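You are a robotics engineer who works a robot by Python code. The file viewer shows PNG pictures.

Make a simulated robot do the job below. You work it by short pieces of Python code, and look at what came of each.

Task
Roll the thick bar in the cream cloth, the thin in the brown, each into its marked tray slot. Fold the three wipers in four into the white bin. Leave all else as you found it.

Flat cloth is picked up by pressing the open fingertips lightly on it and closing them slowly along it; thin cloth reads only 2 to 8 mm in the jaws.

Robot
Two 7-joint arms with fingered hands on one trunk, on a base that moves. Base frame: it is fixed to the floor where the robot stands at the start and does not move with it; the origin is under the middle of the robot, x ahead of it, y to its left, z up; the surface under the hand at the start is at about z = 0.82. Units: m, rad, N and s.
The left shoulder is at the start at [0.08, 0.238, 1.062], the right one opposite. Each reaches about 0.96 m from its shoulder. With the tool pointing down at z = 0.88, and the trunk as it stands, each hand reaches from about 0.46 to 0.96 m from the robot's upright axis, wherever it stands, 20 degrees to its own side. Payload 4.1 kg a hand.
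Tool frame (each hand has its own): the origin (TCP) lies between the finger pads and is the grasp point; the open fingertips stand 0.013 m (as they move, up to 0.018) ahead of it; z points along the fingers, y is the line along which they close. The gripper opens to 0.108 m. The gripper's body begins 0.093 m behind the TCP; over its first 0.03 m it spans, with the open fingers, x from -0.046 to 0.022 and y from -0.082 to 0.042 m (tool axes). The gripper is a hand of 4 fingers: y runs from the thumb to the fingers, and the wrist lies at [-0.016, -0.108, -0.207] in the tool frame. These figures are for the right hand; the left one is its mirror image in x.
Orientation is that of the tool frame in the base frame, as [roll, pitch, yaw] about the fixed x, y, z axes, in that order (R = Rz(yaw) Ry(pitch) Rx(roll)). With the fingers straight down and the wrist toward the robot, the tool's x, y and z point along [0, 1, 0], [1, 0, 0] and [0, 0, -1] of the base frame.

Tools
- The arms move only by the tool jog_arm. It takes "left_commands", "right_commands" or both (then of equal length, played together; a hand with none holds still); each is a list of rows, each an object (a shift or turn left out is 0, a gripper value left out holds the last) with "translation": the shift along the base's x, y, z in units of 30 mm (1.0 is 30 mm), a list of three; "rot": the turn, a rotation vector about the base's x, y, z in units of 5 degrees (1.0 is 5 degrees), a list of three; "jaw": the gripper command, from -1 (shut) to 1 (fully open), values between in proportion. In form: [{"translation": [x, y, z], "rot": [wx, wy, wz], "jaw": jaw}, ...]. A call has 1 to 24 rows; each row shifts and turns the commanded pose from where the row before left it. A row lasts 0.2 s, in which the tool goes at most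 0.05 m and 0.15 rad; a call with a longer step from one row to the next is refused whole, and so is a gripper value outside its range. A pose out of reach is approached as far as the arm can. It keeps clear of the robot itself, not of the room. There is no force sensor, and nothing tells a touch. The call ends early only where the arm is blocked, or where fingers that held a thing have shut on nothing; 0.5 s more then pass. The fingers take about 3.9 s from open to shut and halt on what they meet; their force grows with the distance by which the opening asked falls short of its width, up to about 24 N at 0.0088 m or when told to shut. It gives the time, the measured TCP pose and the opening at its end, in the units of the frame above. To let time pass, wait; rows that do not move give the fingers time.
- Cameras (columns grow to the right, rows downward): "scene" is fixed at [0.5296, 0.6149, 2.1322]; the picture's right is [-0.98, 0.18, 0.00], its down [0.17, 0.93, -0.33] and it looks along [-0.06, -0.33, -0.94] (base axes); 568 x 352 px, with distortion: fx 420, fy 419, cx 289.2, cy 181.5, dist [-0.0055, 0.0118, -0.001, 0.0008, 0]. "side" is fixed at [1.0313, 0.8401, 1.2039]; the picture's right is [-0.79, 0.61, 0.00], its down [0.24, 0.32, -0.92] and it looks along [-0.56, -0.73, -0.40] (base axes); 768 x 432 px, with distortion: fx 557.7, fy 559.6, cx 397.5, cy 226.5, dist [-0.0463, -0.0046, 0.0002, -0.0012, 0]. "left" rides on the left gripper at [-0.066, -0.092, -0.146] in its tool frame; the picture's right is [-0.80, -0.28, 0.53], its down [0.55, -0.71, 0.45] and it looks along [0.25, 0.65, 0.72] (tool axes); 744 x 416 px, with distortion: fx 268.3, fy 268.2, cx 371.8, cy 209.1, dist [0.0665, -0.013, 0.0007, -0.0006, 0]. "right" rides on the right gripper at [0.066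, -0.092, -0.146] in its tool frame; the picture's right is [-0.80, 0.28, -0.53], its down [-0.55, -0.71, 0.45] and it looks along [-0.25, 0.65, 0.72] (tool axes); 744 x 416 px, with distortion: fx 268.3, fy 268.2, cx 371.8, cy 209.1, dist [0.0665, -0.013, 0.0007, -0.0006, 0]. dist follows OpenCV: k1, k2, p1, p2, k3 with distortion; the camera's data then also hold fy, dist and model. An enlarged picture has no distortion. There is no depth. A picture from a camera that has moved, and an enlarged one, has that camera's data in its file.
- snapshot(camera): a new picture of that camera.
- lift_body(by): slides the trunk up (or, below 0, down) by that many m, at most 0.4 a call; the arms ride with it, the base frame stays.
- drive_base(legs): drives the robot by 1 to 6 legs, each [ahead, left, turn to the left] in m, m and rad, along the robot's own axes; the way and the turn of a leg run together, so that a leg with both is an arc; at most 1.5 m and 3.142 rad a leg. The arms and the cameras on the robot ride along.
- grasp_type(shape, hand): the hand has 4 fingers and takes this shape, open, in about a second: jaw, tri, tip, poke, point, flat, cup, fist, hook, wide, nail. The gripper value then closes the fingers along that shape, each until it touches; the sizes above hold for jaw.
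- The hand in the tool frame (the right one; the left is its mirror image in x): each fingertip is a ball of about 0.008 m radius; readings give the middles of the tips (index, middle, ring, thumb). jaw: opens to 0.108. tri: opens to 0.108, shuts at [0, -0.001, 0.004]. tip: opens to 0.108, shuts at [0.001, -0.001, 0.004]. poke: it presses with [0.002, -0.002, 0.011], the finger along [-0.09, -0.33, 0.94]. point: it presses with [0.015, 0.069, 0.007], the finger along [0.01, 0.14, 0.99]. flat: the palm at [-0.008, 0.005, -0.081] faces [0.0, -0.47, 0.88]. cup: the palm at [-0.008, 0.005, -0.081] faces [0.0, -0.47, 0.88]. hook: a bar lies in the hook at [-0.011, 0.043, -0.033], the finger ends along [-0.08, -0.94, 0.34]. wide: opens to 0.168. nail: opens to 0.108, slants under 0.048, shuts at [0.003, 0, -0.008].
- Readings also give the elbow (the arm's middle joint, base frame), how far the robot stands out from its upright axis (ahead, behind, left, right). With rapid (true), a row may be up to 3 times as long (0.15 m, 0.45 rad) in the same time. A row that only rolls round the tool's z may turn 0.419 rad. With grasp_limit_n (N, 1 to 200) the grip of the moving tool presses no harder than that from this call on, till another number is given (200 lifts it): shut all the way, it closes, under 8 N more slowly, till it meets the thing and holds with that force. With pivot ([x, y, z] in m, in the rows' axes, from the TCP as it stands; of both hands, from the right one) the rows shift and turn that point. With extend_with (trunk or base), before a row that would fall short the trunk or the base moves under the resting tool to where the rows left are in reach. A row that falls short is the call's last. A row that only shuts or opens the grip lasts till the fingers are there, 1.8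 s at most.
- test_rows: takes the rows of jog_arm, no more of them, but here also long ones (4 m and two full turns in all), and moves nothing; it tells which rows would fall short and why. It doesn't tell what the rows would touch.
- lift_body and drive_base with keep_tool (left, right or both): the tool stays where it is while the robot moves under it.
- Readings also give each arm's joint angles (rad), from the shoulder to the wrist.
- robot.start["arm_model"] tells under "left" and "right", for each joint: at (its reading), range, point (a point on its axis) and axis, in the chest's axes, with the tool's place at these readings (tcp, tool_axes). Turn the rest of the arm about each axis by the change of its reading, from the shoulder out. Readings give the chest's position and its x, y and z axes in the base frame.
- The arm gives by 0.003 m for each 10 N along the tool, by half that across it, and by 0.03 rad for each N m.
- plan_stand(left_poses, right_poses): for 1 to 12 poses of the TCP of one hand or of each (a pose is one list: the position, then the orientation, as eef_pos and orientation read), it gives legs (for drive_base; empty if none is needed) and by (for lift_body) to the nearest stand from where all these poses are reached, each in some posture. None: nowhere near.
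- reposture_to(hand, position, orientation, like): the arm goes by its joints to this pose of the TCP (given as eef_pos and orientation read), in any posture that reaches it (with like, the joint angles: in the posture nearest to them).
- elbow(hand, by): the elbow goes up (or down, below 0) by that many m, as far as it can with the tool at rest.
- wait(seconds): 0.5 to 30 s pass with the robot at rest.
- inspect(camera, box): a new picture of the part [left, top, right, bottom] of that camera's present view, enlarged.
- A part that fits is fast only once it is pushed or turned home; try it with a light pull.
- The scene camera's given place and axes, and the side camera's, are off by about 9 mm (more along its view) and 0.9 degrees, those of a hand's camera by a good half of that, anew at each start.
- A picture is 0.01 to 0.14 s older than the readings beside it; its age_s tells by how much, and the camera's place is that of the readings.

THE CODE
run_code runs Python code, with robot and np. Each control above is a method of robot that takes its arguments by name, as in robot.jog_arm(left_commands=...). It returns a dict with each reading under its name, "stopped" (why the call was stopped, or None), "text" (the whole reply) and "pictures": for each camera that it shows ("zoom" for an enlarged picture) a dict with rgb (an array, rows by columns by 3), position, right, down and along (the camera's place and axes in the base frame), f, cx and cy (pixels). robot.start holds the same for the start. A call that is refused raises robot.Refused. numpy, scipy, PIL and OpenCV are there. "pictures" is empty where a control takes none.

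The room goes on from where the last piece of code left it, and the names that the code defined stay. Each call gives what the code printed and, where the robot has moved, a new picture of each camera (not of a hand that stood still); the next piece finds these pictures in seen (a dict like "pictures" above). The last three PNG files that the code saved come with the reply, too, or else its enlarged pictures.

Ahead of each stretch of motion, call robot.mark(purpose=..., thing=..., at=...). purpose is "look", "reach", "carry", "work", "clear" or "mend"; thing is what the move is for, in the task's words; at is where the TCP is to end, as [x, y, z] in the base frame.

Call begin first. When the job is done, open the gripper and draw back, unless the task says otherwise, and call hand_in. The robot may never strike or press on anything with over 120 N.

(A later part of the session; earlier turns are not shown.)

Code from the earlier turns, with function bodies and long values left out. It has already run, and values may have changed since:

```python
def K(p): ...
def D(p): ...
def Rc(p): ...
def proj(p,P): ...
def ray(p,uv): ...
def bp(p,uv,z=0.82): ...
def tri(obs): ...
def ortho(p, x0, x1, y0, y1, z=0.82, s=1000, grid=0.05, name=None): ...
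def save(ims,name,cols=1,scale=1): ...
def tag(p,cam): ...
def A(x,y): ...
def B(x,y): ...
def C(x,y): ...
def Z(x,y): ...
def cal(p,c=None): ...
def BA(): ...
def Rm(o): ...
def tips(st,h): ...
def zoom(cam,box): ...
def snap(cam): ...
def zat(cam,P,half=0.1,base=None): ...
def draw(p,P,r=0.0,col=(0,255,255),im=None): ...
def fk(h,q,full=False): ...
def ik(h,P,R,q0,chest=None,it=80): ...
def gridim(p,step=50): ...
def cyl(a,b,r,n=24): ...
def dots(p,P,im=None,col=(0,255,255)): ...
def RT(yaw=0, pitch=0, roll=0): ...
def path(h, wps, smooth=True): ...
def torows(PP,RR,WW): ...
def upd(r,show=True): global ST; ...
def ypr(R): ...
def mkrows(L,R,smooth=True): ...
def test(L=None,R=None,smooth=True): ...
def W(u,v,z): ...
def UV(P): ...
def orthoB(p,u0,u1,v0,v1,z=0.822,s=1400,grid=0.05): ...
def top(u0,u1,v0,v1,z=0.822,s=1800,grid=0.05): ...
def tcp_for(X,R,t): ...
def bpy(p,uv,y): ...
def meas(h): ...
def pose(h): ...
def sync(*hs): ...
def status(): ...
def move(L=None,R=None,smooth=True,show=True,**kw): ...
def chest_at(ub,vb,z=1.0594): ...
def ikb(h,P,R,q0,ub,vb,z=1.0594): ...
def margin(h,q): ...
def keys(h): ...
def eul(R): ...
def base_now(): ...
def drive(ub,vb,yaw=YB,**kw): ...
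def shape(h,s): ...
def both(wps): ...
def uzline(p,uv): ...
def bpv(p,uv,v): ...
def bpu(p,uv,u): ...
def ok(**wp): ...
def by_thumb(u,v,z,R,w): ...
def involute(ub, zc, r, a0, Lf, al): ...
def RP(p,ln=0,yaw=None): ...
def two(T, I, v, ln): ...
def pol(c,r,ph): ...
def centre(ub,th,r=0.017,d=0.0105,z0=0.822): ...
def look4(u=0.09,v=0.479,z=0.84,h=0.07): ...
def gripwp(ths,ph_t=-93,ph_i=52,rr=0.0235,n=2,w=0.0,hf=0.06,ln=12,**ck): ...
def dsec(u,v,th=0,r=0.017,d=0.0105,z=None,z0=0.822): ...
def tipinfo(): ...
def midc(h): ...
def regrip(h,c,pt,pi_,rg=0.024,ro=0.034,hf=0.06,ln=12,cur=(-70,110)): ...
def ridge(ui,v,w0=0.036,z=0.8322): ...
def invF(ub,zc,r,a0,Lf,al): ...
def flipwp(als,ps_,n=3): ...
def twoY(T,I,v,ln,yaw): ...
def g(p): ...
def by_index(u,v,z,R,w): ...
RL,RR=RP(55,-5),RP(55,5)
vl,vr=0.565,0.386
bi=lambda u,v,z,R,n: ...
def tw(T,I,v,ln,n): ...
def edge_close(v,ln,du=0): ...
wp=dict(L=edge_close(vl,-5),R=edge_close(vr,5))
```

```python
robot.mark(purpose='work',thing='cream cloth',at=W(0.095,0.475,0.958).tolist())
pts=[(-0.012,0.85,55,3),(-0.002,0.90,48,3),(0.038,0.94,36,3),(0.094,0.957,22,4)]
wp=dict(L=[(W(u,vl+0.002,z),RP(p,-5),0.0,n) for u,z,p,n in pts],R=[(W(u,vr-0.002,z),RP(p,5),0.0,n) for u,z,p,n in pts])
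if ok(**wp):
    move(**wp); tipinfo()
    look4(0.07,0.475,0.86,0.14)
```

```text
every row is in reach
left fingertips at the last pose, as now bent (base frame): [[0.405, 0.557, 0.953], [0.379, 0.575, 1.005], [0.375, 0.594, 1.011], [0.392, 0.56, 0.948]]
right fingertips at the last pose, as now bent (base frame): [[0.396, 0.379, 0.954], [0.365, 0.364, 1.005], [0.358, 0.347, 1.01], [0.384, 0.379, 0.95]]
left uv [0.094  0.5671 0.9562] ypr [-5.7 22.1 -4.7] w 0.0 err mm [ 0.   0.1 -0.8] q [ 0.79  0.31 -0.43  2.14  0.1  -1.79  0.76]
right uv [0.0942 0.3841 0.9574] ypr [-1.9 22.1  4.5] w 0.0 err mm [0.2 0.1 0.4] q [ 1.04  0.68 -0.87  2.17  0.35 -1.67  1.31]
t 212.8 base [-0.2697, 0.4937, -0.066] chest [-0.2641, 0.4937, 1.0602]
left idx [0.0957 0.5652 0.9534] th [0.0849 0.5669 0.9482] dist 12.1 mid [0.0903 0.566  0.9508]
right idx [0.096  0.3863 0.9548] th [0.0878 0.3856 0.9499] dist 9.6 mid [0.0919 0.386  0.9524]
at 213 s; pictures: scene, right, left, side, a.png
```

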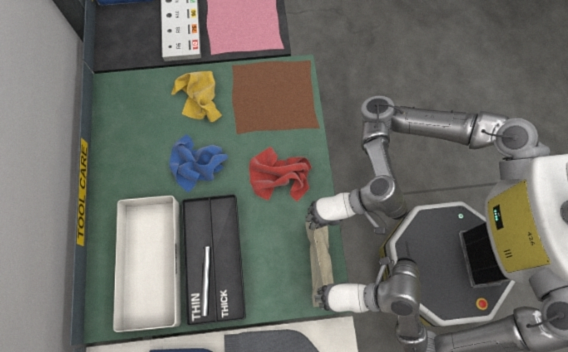

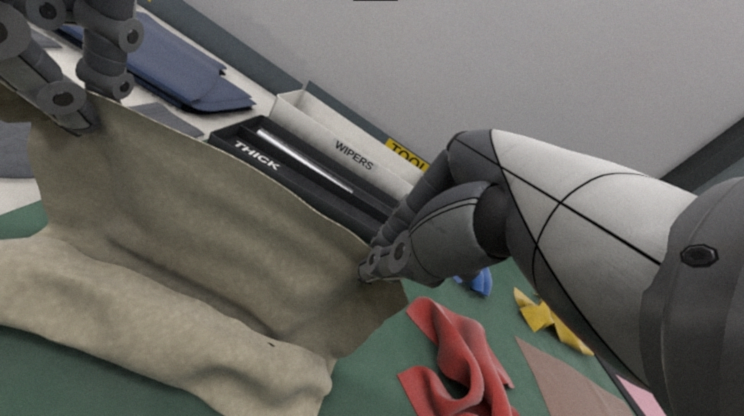

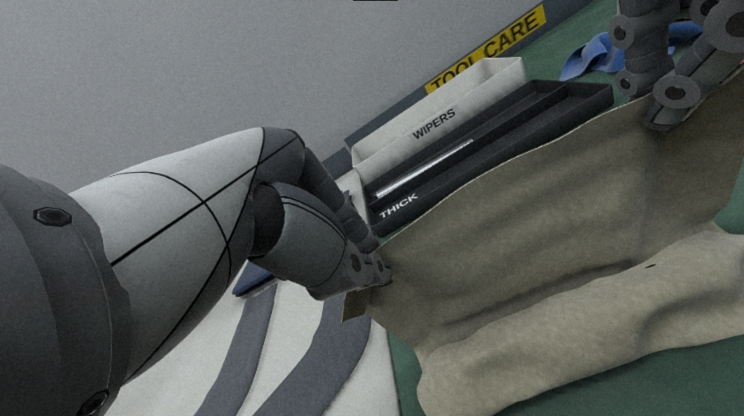

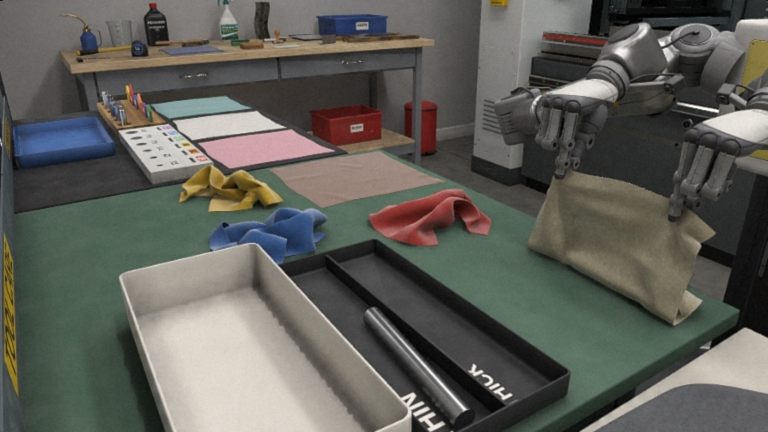

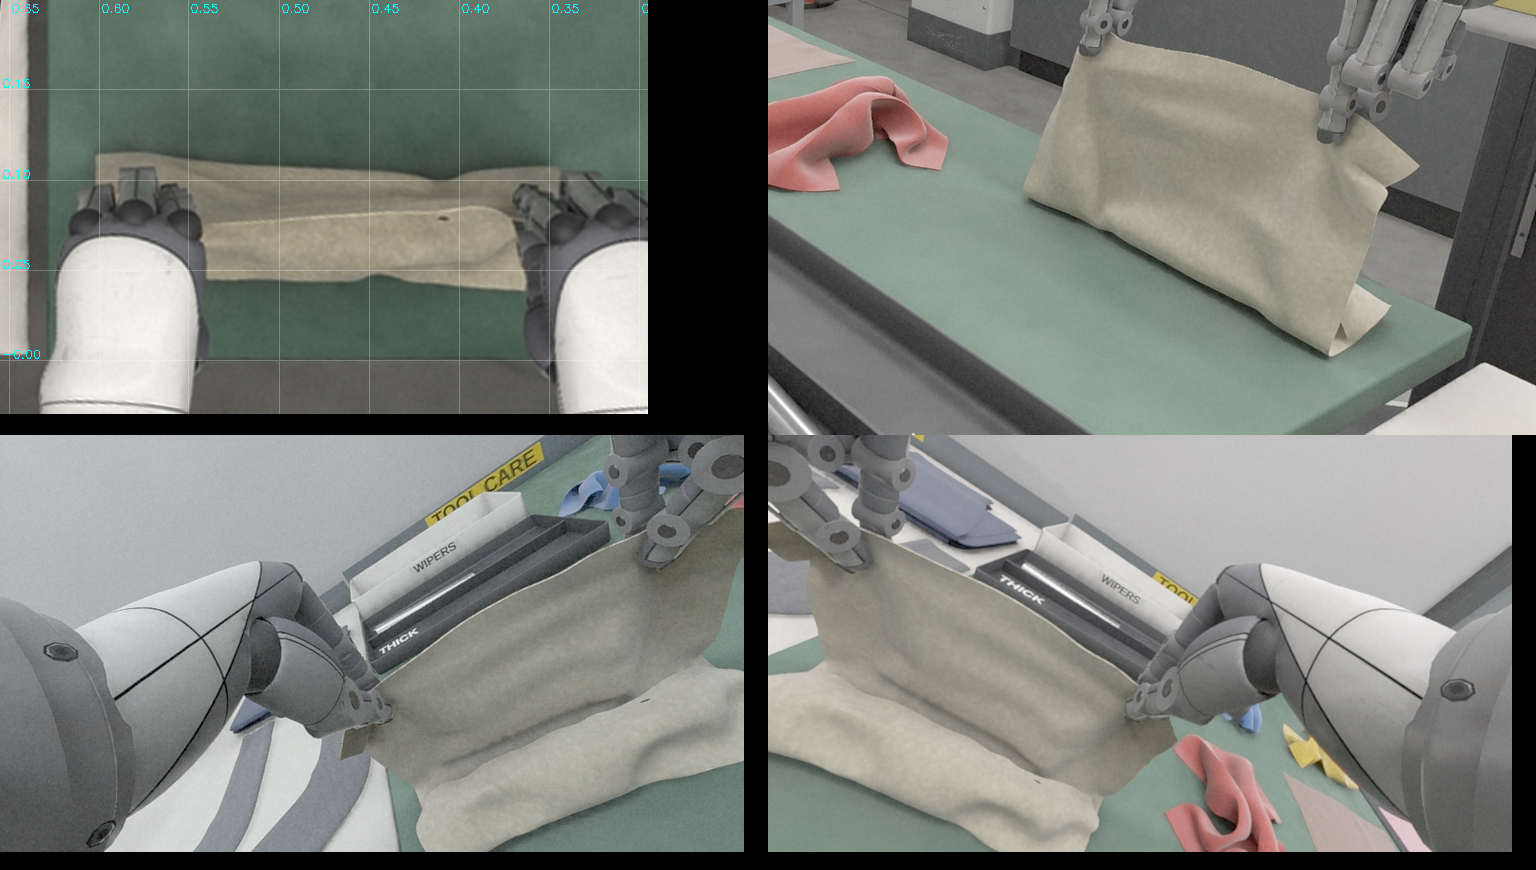

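```python
pts=[(0.088,0.985,20,5)]
wp=dict(L=[(W(u,vl+0.002,z),RP(p,-5),0.0,n) for u,z,p,n in pts],R=[(W(u,vr-0.002,z),RP(p,5),0.0,n) for u,z,p,n in pts])
if ok(**wp):
    move(**wp); tipinfo()
    look4(0.07,0.475,0.86,0.14)
```

```text
every row is in reach
left fingertips at the last pose, as now bent (base frame): [[0.397, 0.558, 0.982], [0.373, 0.576, 1.041], [0.37, 0.595, 1.046], [0.386, 0.561, 0.976]]
right fingertips at the last pose, as now bent (base frame): [[0.386, 0.38, 0.982], [0.359, 0.365, 1.042], [0.355, 0.347, 1.047], [0.377, 0.379, 0.977]]
left uv [0.0894 0.5667 0.9827] ypr [-5.5 20.3 -4.5] w 0.0 err mm [ 1.4 -0.4 -2.3] q [ 0.87  0.3  -0.4   2.14  0.15 -1.89  0.75]
right uv [0.0881 0.384  0.985 ] ypr [-2.1 20.1  4.5] w 0.0 err mm [0.1 0.  0. ] q [ 1.09  0.67 -0.81  2.18  0.44 -1.74  1.3 ]
t 215.4 base [-0.2697, 0.4938, -0.066] chest [-0.2632, 0.4937, 1.0601]
left idx [0.091  0.5648 0.9798] th [0.08   0.5665 0.975 ] dist 12.1 mid [0.0855 0.5656 0.9774]
right idx [0.0899 0.3862 0.9823] th [0.0815 0.3855 0.9777] dist 9.6 mid [0.0857 0.3859 0.98  ]
at 216 s; pictures: scene, right, left, side, a.png
```

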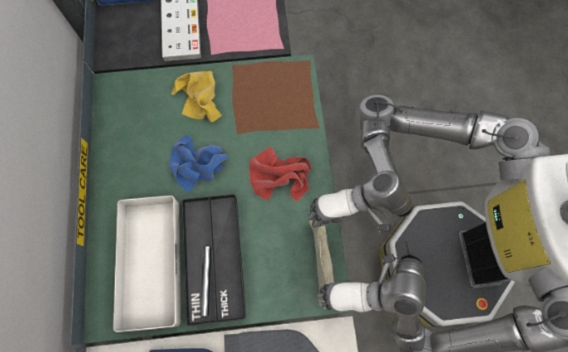

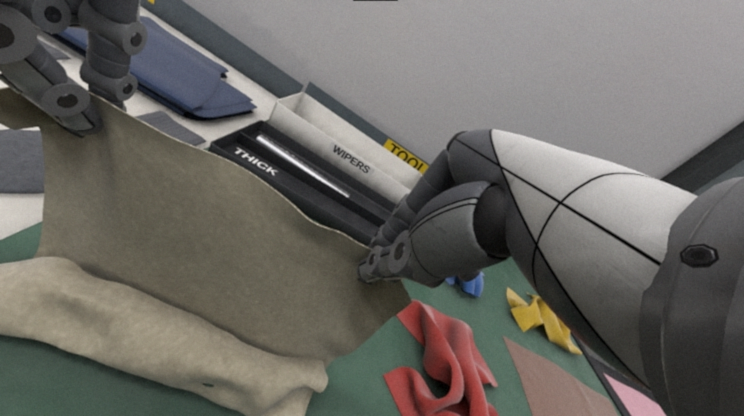

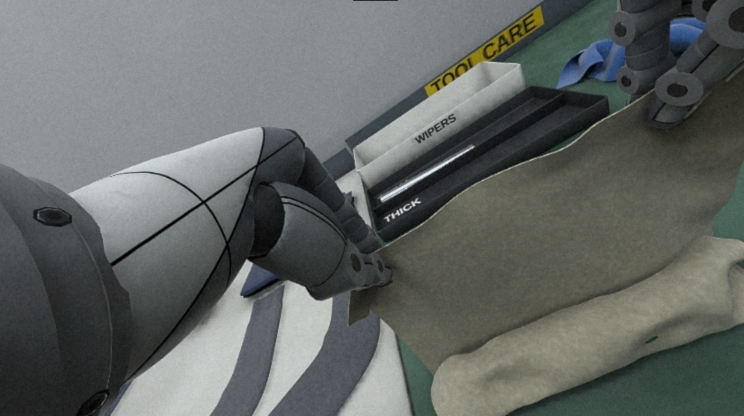

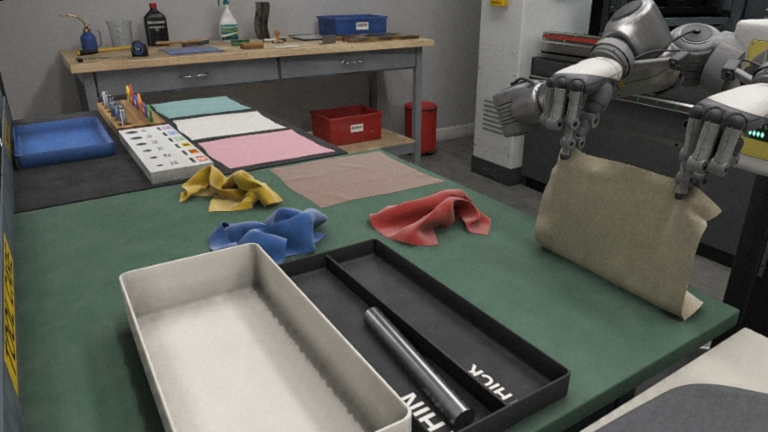

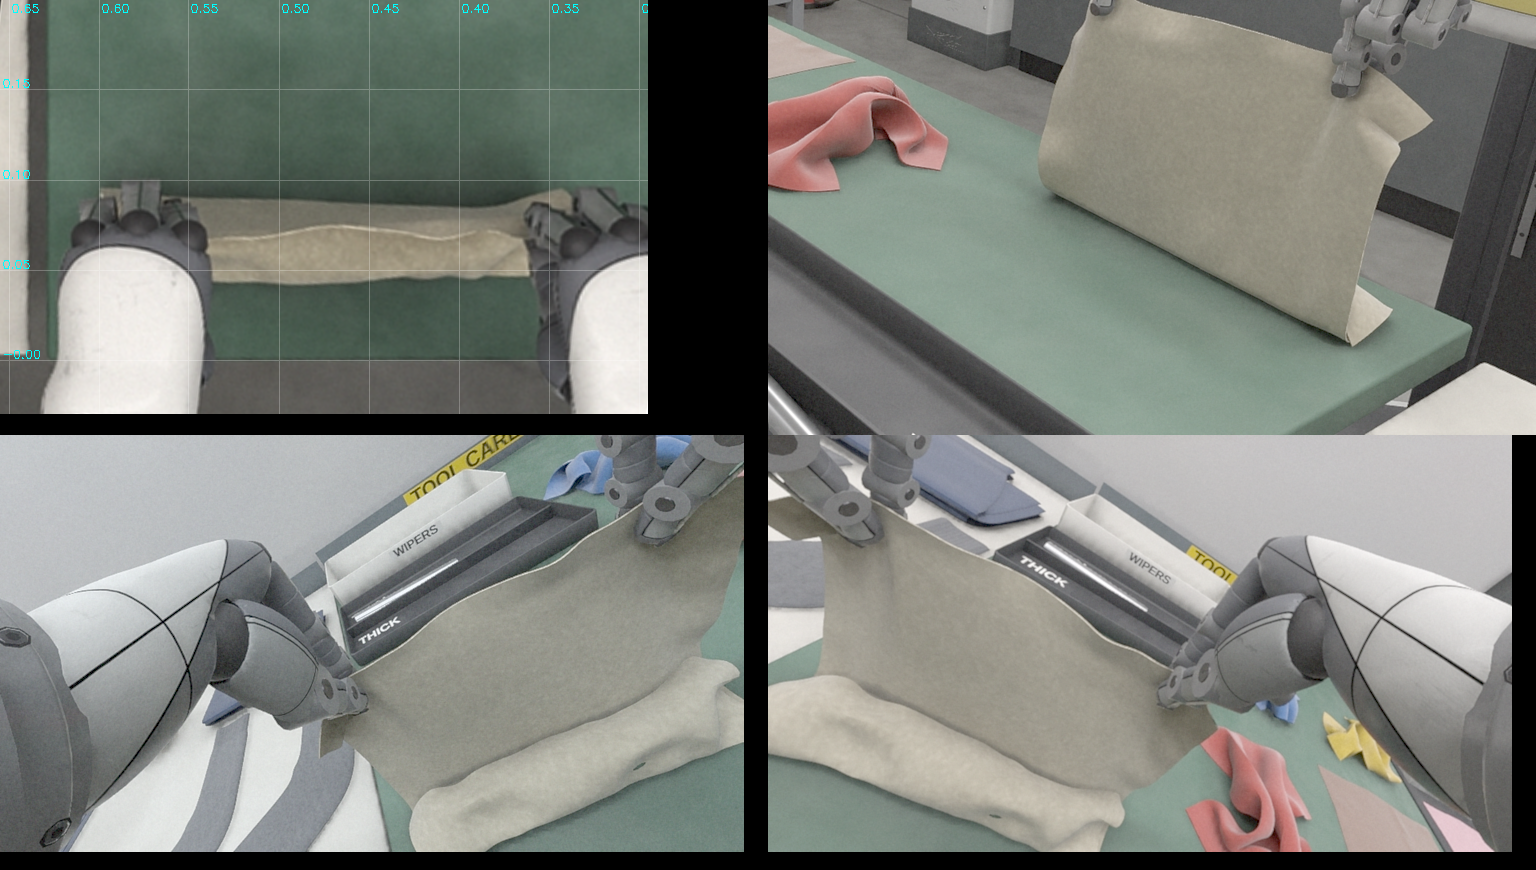

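```python
pts=[(0.018,0.962,30,3),(-0.029,0.915,42,3),(-0.046,0.857,52,3),(-0.043,0.835,55,2)]
wp=dict(L=[(W(u,vl+0.002,z),RP(p,-5),0.0,n) for u,z,p,n in pts],R=[(W(u,vr-0.002,z),RP(p,5),0.0,n) for u,z,p,n in pts])
if ok(**wp):
    move(show=False,**wp)
    robot.mark(purpose='clear',thing='cream cloth',at=W(-0.03,0.475,0.895).tolist())
    f=lambda v,s:[(W(-0.045,v,0.831),RP(55,-5*s),0.025,3),(W(-0.075,v,0.835),RP(50,-5*s),0.045,3),(W(-0.07,v+0.008*s,0.875),RP(32,-3*s),0.06,4),(W(-0.02,v+0.018*s,0.895),RP(12,0),0.07,4)]
    wp=dict(L=f(vl+0.002,1),R=f(vr-0.002,-1))
    if ok(**wp): move(**wp)
    look4(0.06,0.475,0.835,0.15)
```

```text
every row is in reach
left fingertips at the last pose, as now bent (base frame): [[0.267, 0.567, 0.833], [0.214, 0.587, 0.867], [0.209, 0.606, 0.869], [0.262, 0.569, 0.822]]
right fingertips at the last pose, as now bent (base frame): [[0.257, 0.388, 0.833], [0.2, 0.375, 0.868], [0.193, 0.357, 0.87], [0.252, 0.388, 0.825]]
left hand would fall short: row 9, 10, 11 (row 9: joint 4 at its end (1 is at the shoulder); short by 0.003 m and 0.017 rad; another posture of the arm reaches the last pose; with extend_with the robot looks for a place from which the rows are in reach)
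right hand would fall short: row 14 (row 14: the arm would meet the robot's body; short by 0.011 m and 0.052 rad; another posture of the arm reaches the last pose; with extend_with the robot looks for a place from which the rows are in reach)
left fingertips at the last pose, as now bent (base frame): [[0.29, 0.583, 0.891], [0.274, 0.595, 0.955], [0.272, 0.614, 0.962], [0.278, 0.586, 0.888]]
right fingertips at the last pose, as now bent (base frame): [[0.278, 0.369, 0.891], [0.258, 0.359, 0.956], [0.254, 0.341, 0.962], [0.267, 0.368, 0.888]]
at 218 s; pictures: scene, right, left, side, a.png
```

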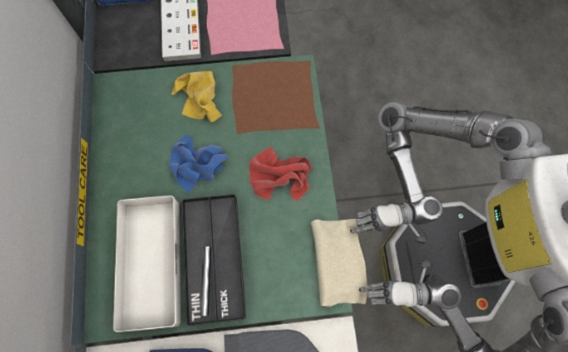

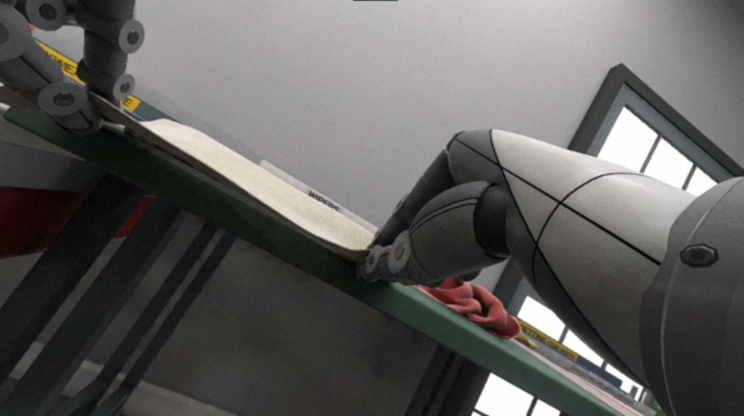

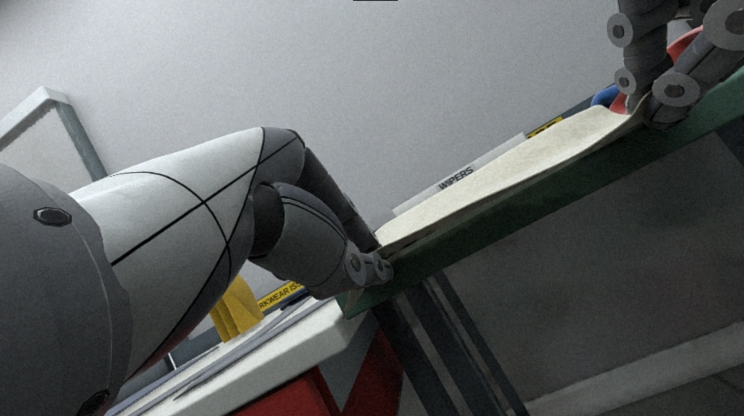

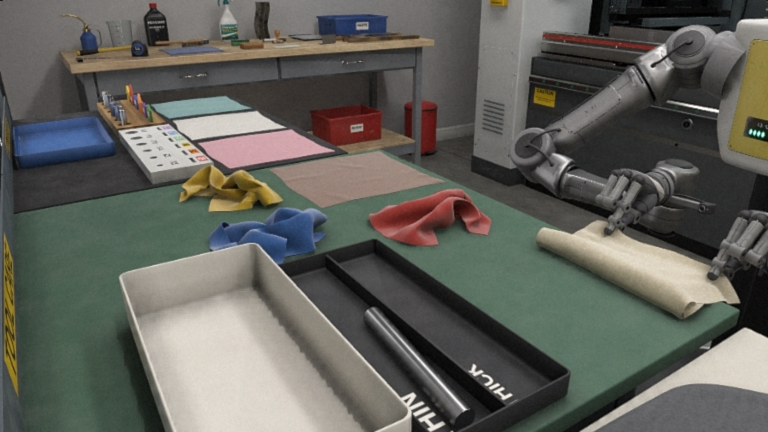

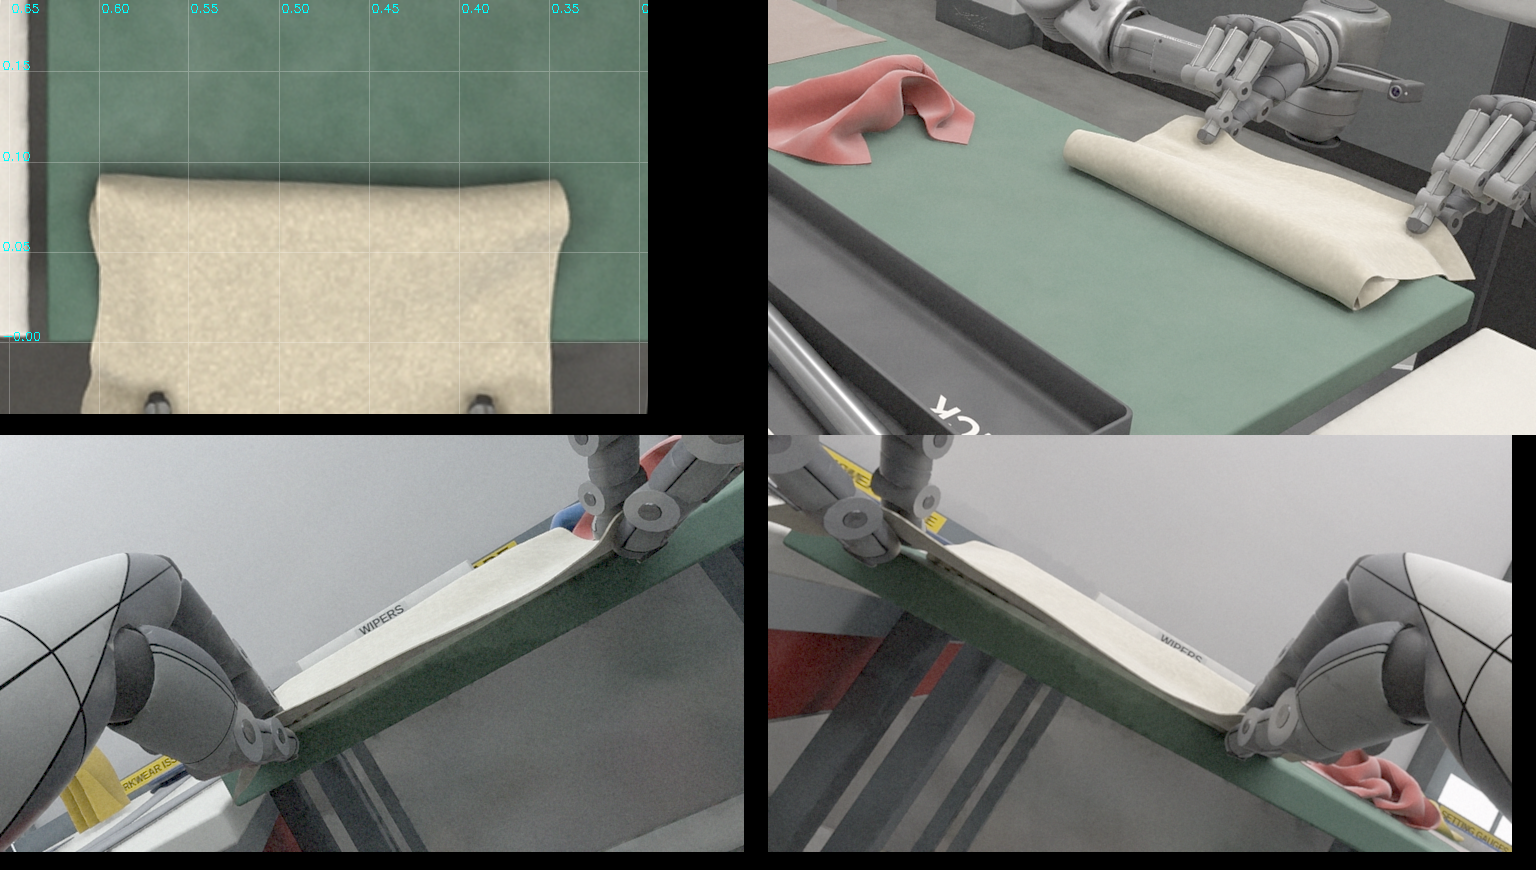

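```python
robot.mark(purpose='clear',thing='cream cloth',at=W(0.06,0.475,0.885).tolist())
f=lambda v,v2,s:[(W(-0.045,v,0.831),RP(55,-5*s),0.025,3),(W(-0.075,v,0.832),RP(55,-5*s),0.045,3),(W(-0.068,v,0.872),RP(50,-5*s),0.055,3),(W(-0.01,(v+v2)/2,0.895),RP(35,-5*s),0.065,4),(W(0.062,v2,0.885),RP(12,-4*s),0.07,5)]
wp=dict(L=f(vl+0.002,0.587,1),R=f(vr-0.002,0.368,-1))
if ok(**wp):
    move(**wp)
    look4(0.06,0.475,0.835,0.15)
```

```text
every row is in reach
left fingertips at the last pose, as now bent (base frame): [[0.372, 0.58, 0.881], [0.356, 0.596, 0.944], [0.354, 0.615, 0.949], [0.36, 0.582, 0.878]]
right fingertips at the last pose, as now bent (base frame): [[0.36, 0.365, 0.881], [0.34, 0.351, 0.945], [0.337, 0.333, 0.95], [0.349, 0.365, 0.878]]
left uv [0.0623 0.5873 0.8837] ypr [-4.7 11.8 -3.9] w 0.0678 err mm [ 0.3  0.3 -1.3] q [ 0.68  0.34 -0.44  2.18  0.18 -1.86  0.77]
right uv [0.062  0.3678 0.8849] ypr [-2.8 11.7  3.9] w 0.07 err mm [-0.  -0.2 -0.1] q [ 0.86  0.6  -0.77  2.2   0.37 -1.77  1.2 ]
t 222.3 base [-0.2697, 0.4938, -0.066] chest [-0.2637, 0.4938, 1.0601]
at 222 s; pictures: scene, right, left, side, a.png
```

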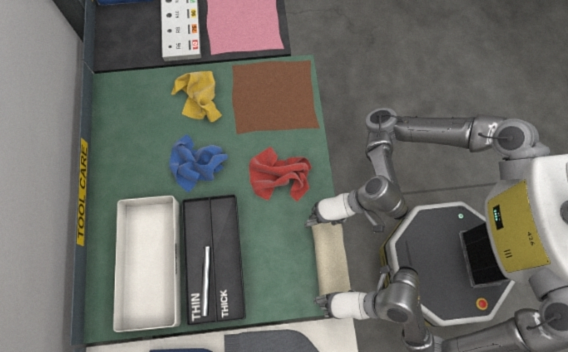

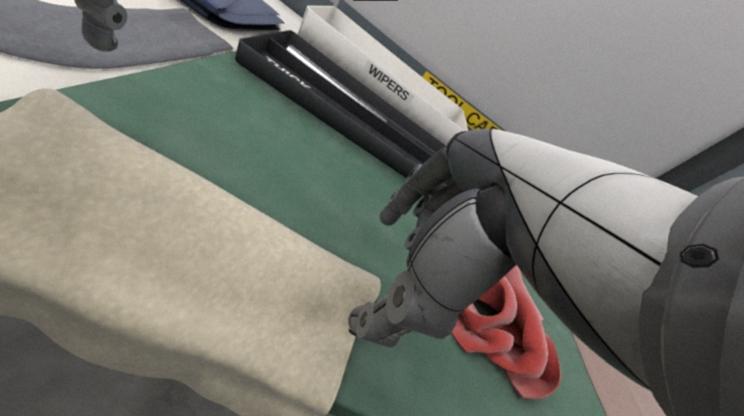

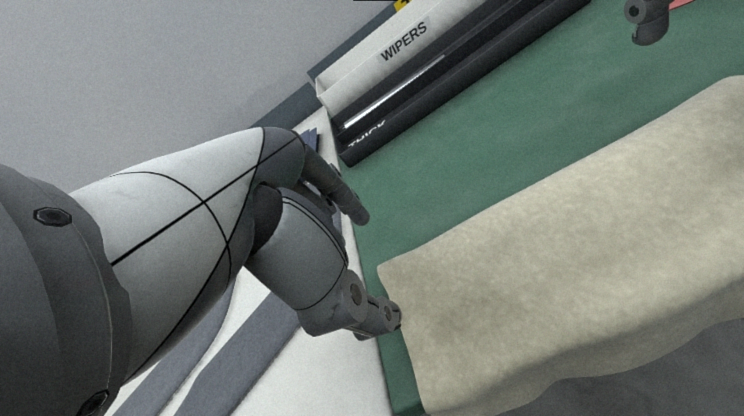

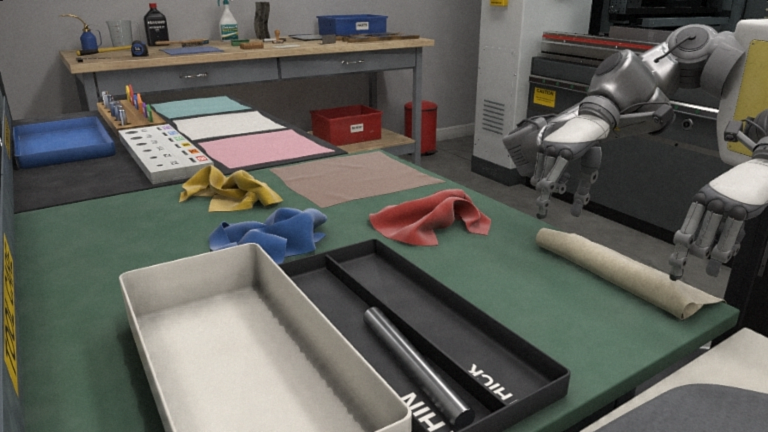

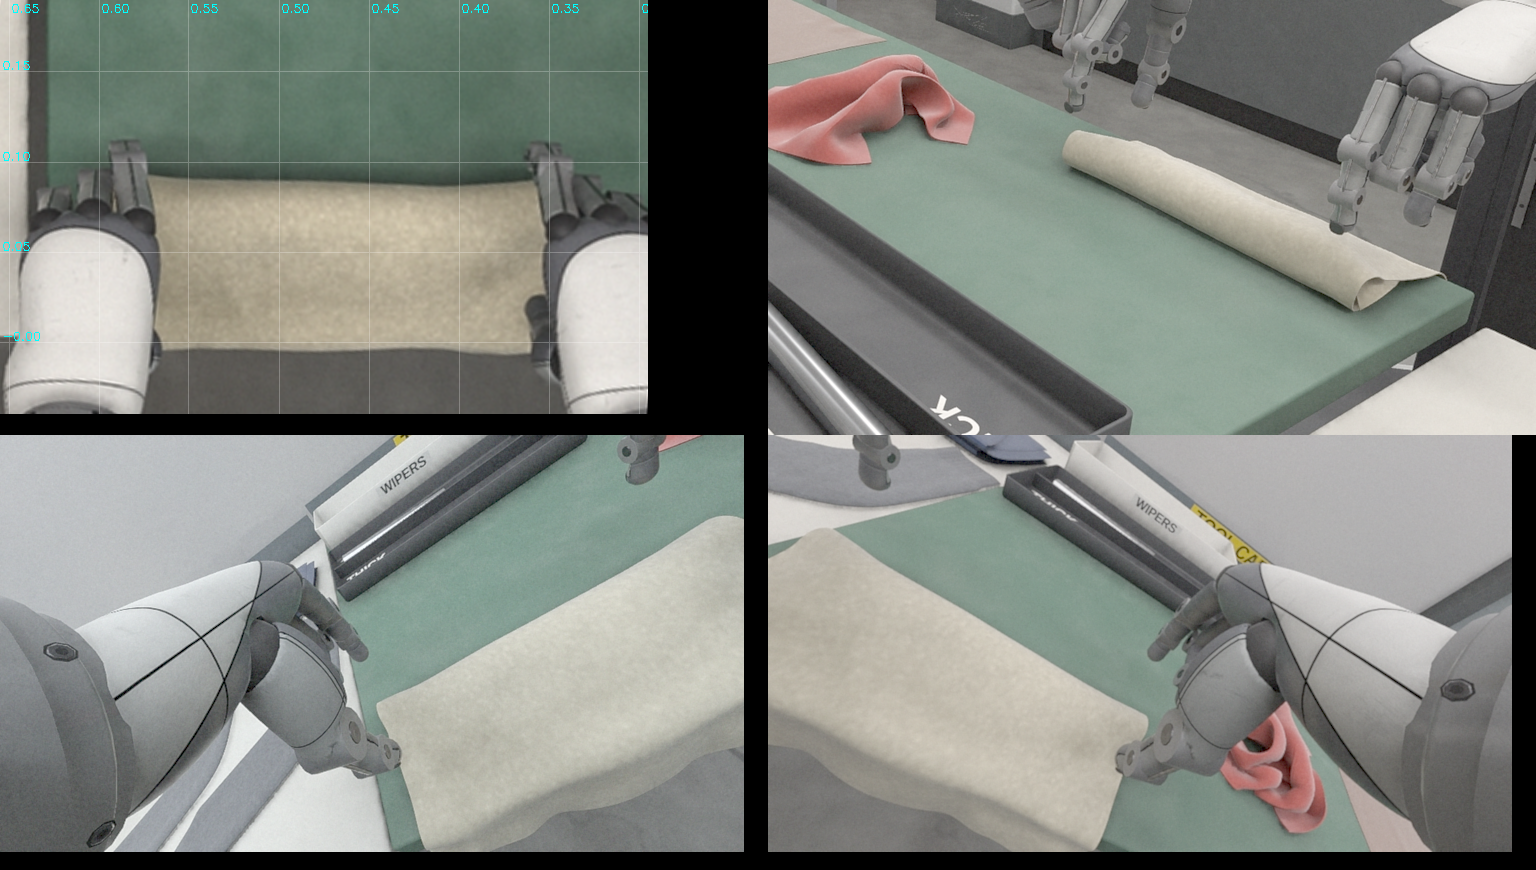

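```python
robot.mark(purpose='reach',thing='thick bar in the cream cloth',at=W(0.065,0.475,0.8325).tolist())
def endpinch(u,v,s,w0=0.056,z=0.8322,ln=3):
    R=RP(1,-ln*s)
    return [(W(u,v,0.858),R,w0,3),(W(u,v,z),R,w0,4)],[(W(u,v,z),R,0.016,8),(W(u,v,z),R,0.0,2),(None,None,0.0,3)]
aL,bL=endpinch(0.067,0.582,1); aR,bR=endpinch(0.063,0.369,-1)
wp=dict(L=aL,R=aR)
if ok(**wp):
    move(**wp); tipinfo()
    save([g(zat('side',W(0.065,0.58,0.835),0.05)),g(zat('side',W(0.065,0.37,0.835),0.05)),g(zat('left',W(0.065,0.57,0.83),0.06)),g(zat('right',W(0.065,0.38,0.83),0.06))],'a.png',2)
```

```text
every row is in reach
left fingertips at the last pose, as now bent (base frame): [[0.418, 0.574, 0.827], [0.372, 0.59, 0.882], [0.369, 0.607, 0.89], [0.334, 0.583, 0.827]]
right fingertips at the last pose, as now bent (base frame): [[0.4, 0.361, 0.829], [0.352, 0.353, 0.882], [0.348, 0.335, 0.89], [0.316, 0.363, 0.828]]
left uv [0.067  0.5824 0.8339] ypr [-4.1  1.  -2.9] w 0.0568 err mm [0.1 0.4 1.7] q [ 0.68  0.3  -0.44  2.04  0.26 -1.9   0.76]
right uv [0.0623 0.3692 0.8333] ypr [-3.8  0.9  2.9] w 0.0552 err mm [-0.7  0.2  1.1] q [ 0.85  0.57 -0.77  2.09  0.5  -1.77  1.18]
t 224.2 base [-0.2697, 0.4938, -0.066] chest [-0.2649, 0.4938, 1.0596]
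left idx [0.1023 0.5817 0.8294] th [0.0302 0.5861 0.8295] dist 72.2 mid [0.0662 0.5839 0.8294]
right idx [0.0981 0.3692 0.8303] th [0.0278 0.3658 0.8291] dist 70.4 mid [0.063  0.3675 0.8297]
at 224 s; pictures: scene, right, left, side, a.png
```

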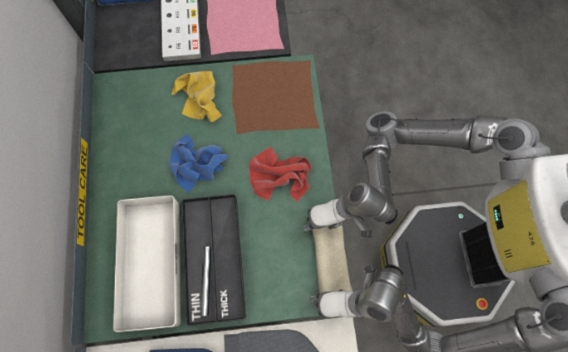

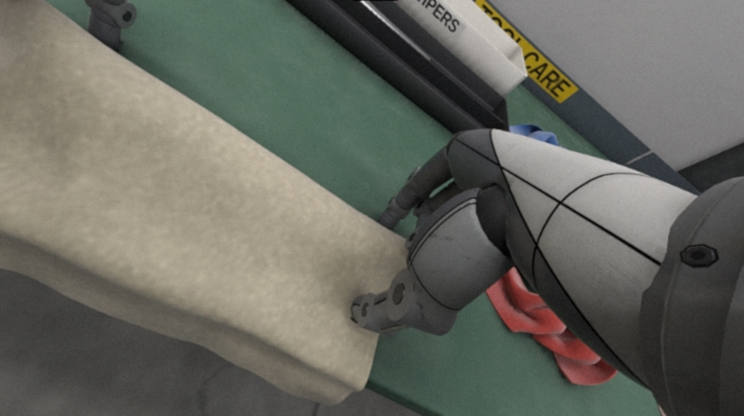

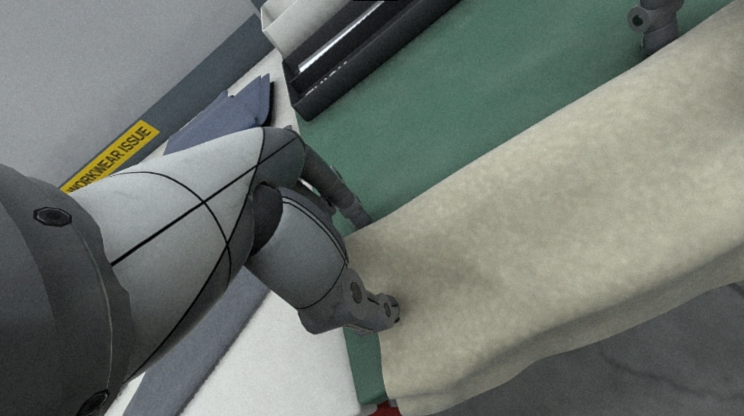

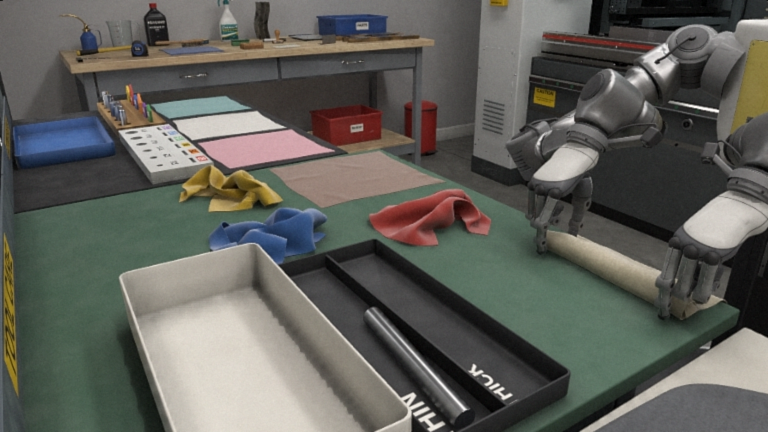

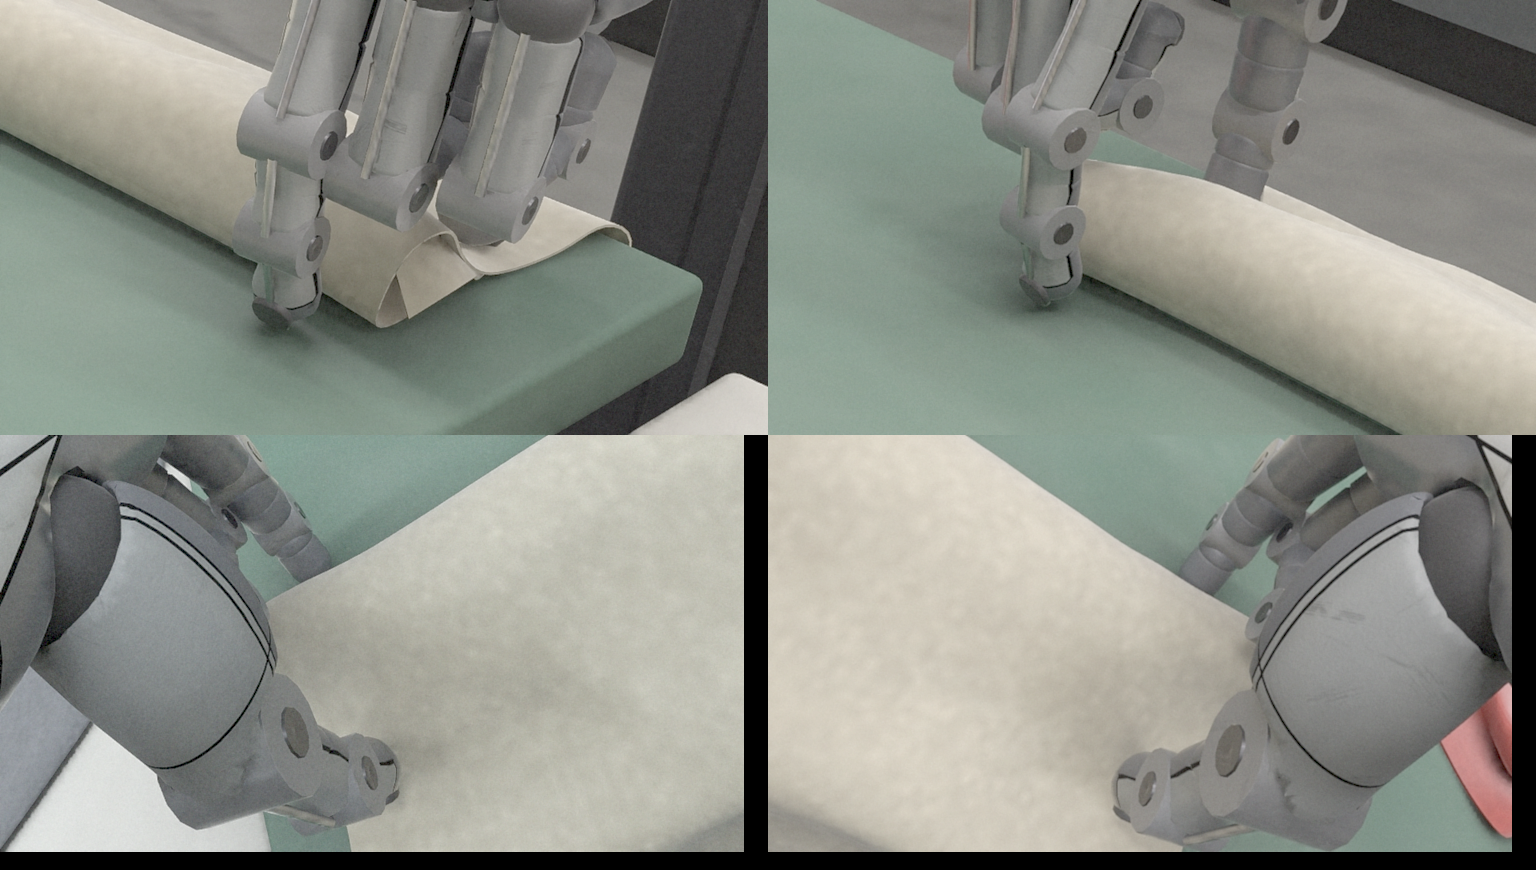

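```python
aL,bL=endpinch(0.068,0.582,1,z=0.833); aR,bR=endpinch(0.064,0.369,-1,z=0.833)
move(L=bL,R=bR,smooth=False); tipinfo()
def ends(u=0.065,vl_=0.58,vr_=0.37,z=0.835):
    save([g(zat('side',W(u,vl_,z),0.06)),g(zat('side',W(u,(vl_+vr_)/2,z),0.11)),g(zat('left',W(u,vl_-0.02,z),0.08)),g(zat('right',W(u,vr_+0.02,z),0.08))],'a.png',2)
ends()
```

```text
left uv [0.0678 0.5824 0.8337] ypr [-4.1  1.3 -2.9] w 0.0073 err mm [-0.1  0.4  0.7] q [ 0.68  0.3  -0.44  2.04  0.26 -1.89  0.76]
right uv [0.0637 0.3689 0.8329] ypr [-3.8  0.9  2.9] w 0.0073 err mm [-0.3 -0.1 -0.1] q [ 0.86  0.57 -0.77  2.08  0.5  -1.77  1.18]
t 230.9 base [-0.2697, 0.4938, -0.066] chest [-0.2646, 0.4939, 1.0594]
left idx [0.0748 0.5798 0.8316] th [0.0589 0.5819 0.8317] dist 16.0 mid [0.0669 0.5808 0.8316]
right idx [0.0708 0.3711 0.8299] th [0.0559 0.3709 0.8305] dist 14.9 mid [0.0634 0.371  0.8302]
at 231 s; pictures: scene, right, left, side, a.png
```

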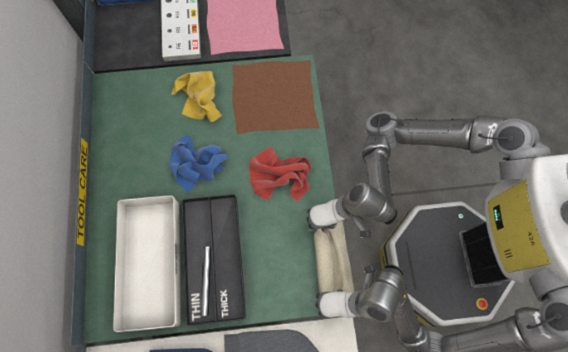

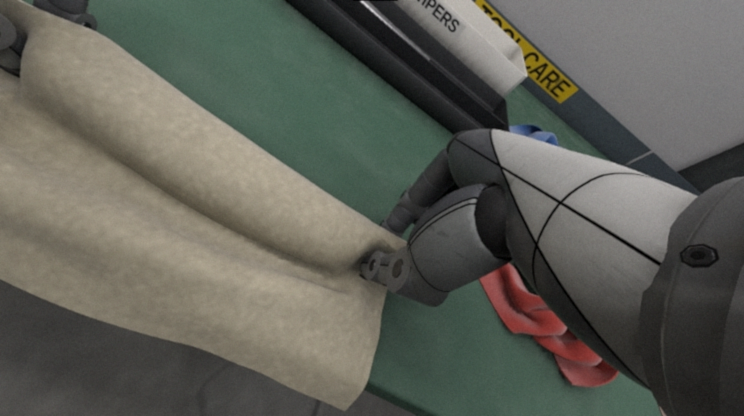

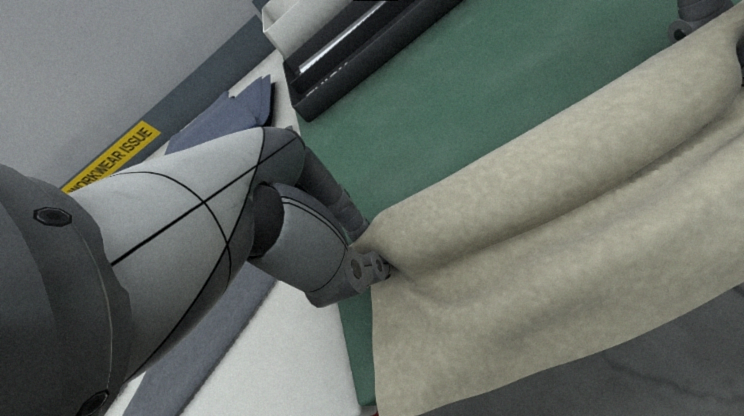

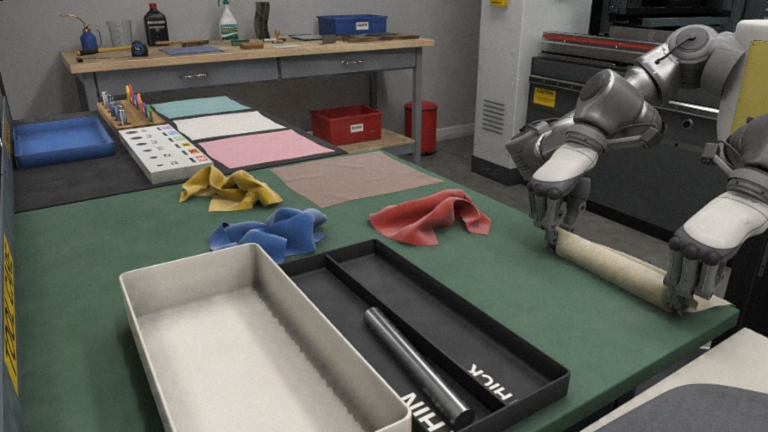

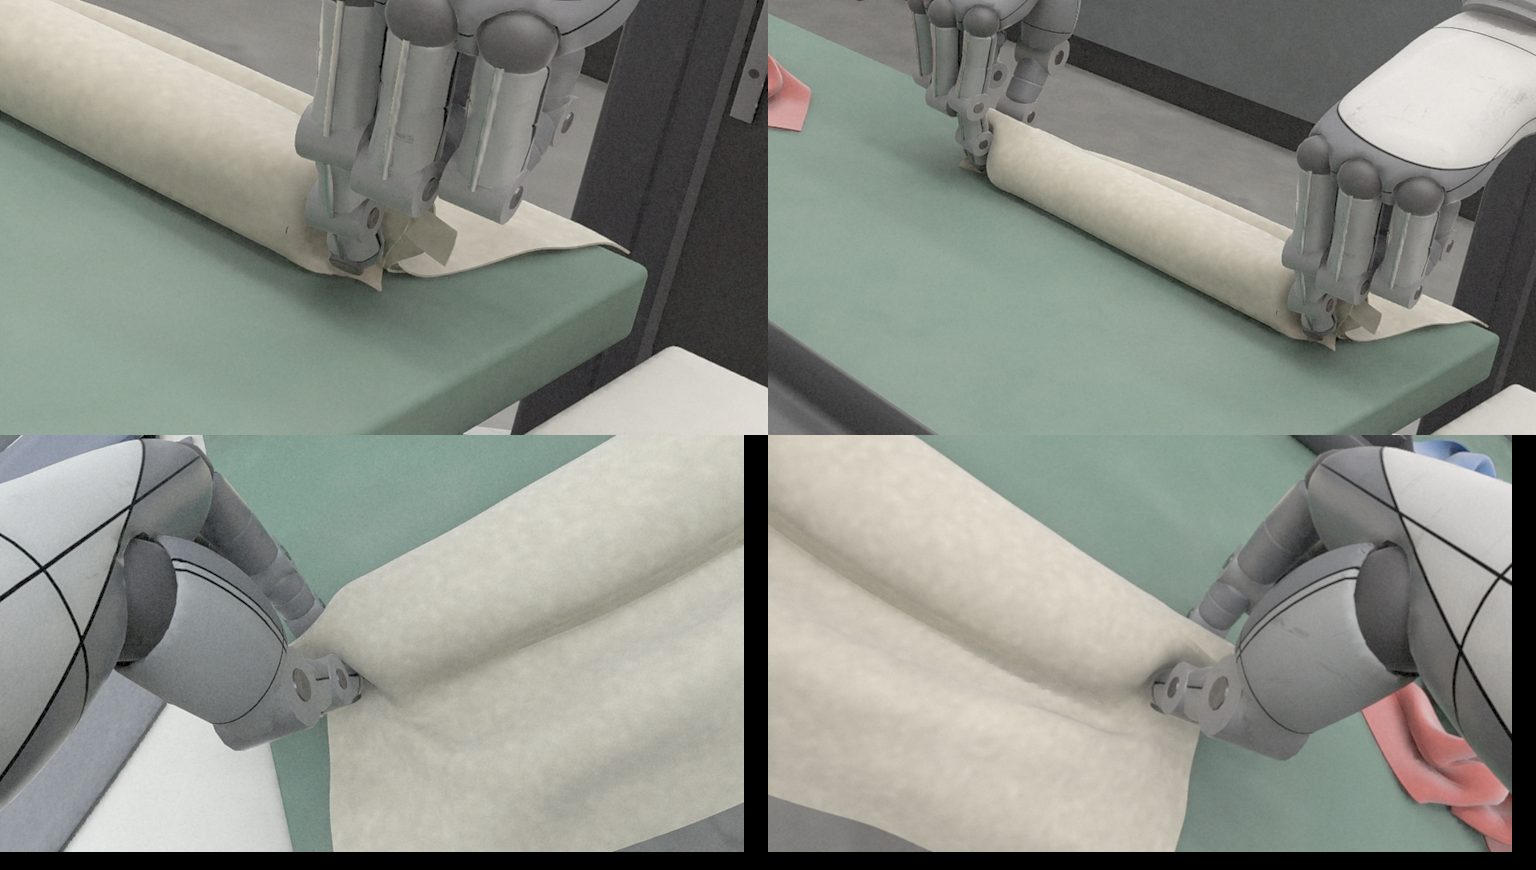

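```python
robot.mark(purpose='carry',thing='thick bar in the cream cloth',at=W(0.372,0.44,0.838).tolist())
RLc,RRc=RP(1,-3),RP(1,3)
wp=dict(L=[(W(0.072,0.5815,0.85),RLc,0.0,4),(W(0.10,0.5805,0.868),RLc,0.0,4)],R=[(W(0.069,0.3695,0.85),RRc,0.0,4),(W(0.099,0.3705,0.868),RRc,0.0,4)])
if ok(**wp):
    move(**wp); tipinfo(); ends(0.1,z=0.85)
```

```text
every row is in reach
left fingertips at the last pose, as now bent (base frame): [[0.415, 0.57, 0.864], [0.405, 0.586, 0.929], [0.404, 0.604, 0.936], [0.399, 0.572, 0.865]]
right fingertips at the last pose, as now bent (base frame): [[0.401, 0.365, 0.865], [0.39, 0.351, 0.93], [0.387, 0.333, 0.937], [0.386, 0.365, 0.865]]
left uv [0.1007 0.5811 0.8664] ypr [-4.1  1.2 -2.8] w 0.0051 err mm [ 0.7  0.6 -1.6] q [ 0.79  0.3  -0.4   1.95  0.3  -1.9   0.74]
right uv [0.1    0.3707 0.866 ] ypr [-3.8  0.9  2.8] w 0.0059 err mm [ 1.   0.1 -2. ] q [ 0.95  0.55 -0.73  1.98  0.56 -1.76  1.13]
t 233.8 base [-0.2696, 0.4938, -0.066] chest [-0.2625, 0.4937, 1.0593]
left idx [0.1067 0.5789 0.8637] th [0.0917 0.5806 0.8644] dist 15.1 mid [0.0992 0.5798 0.864 ]
right idx [0.1071 0.373  0.863 ] th [0.0922 0.3727 0.8636] dist 14.9 mid [0.0996 0.3728 0.8633]
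at 234 s; pictures: scene, right, left, side, a.png
```

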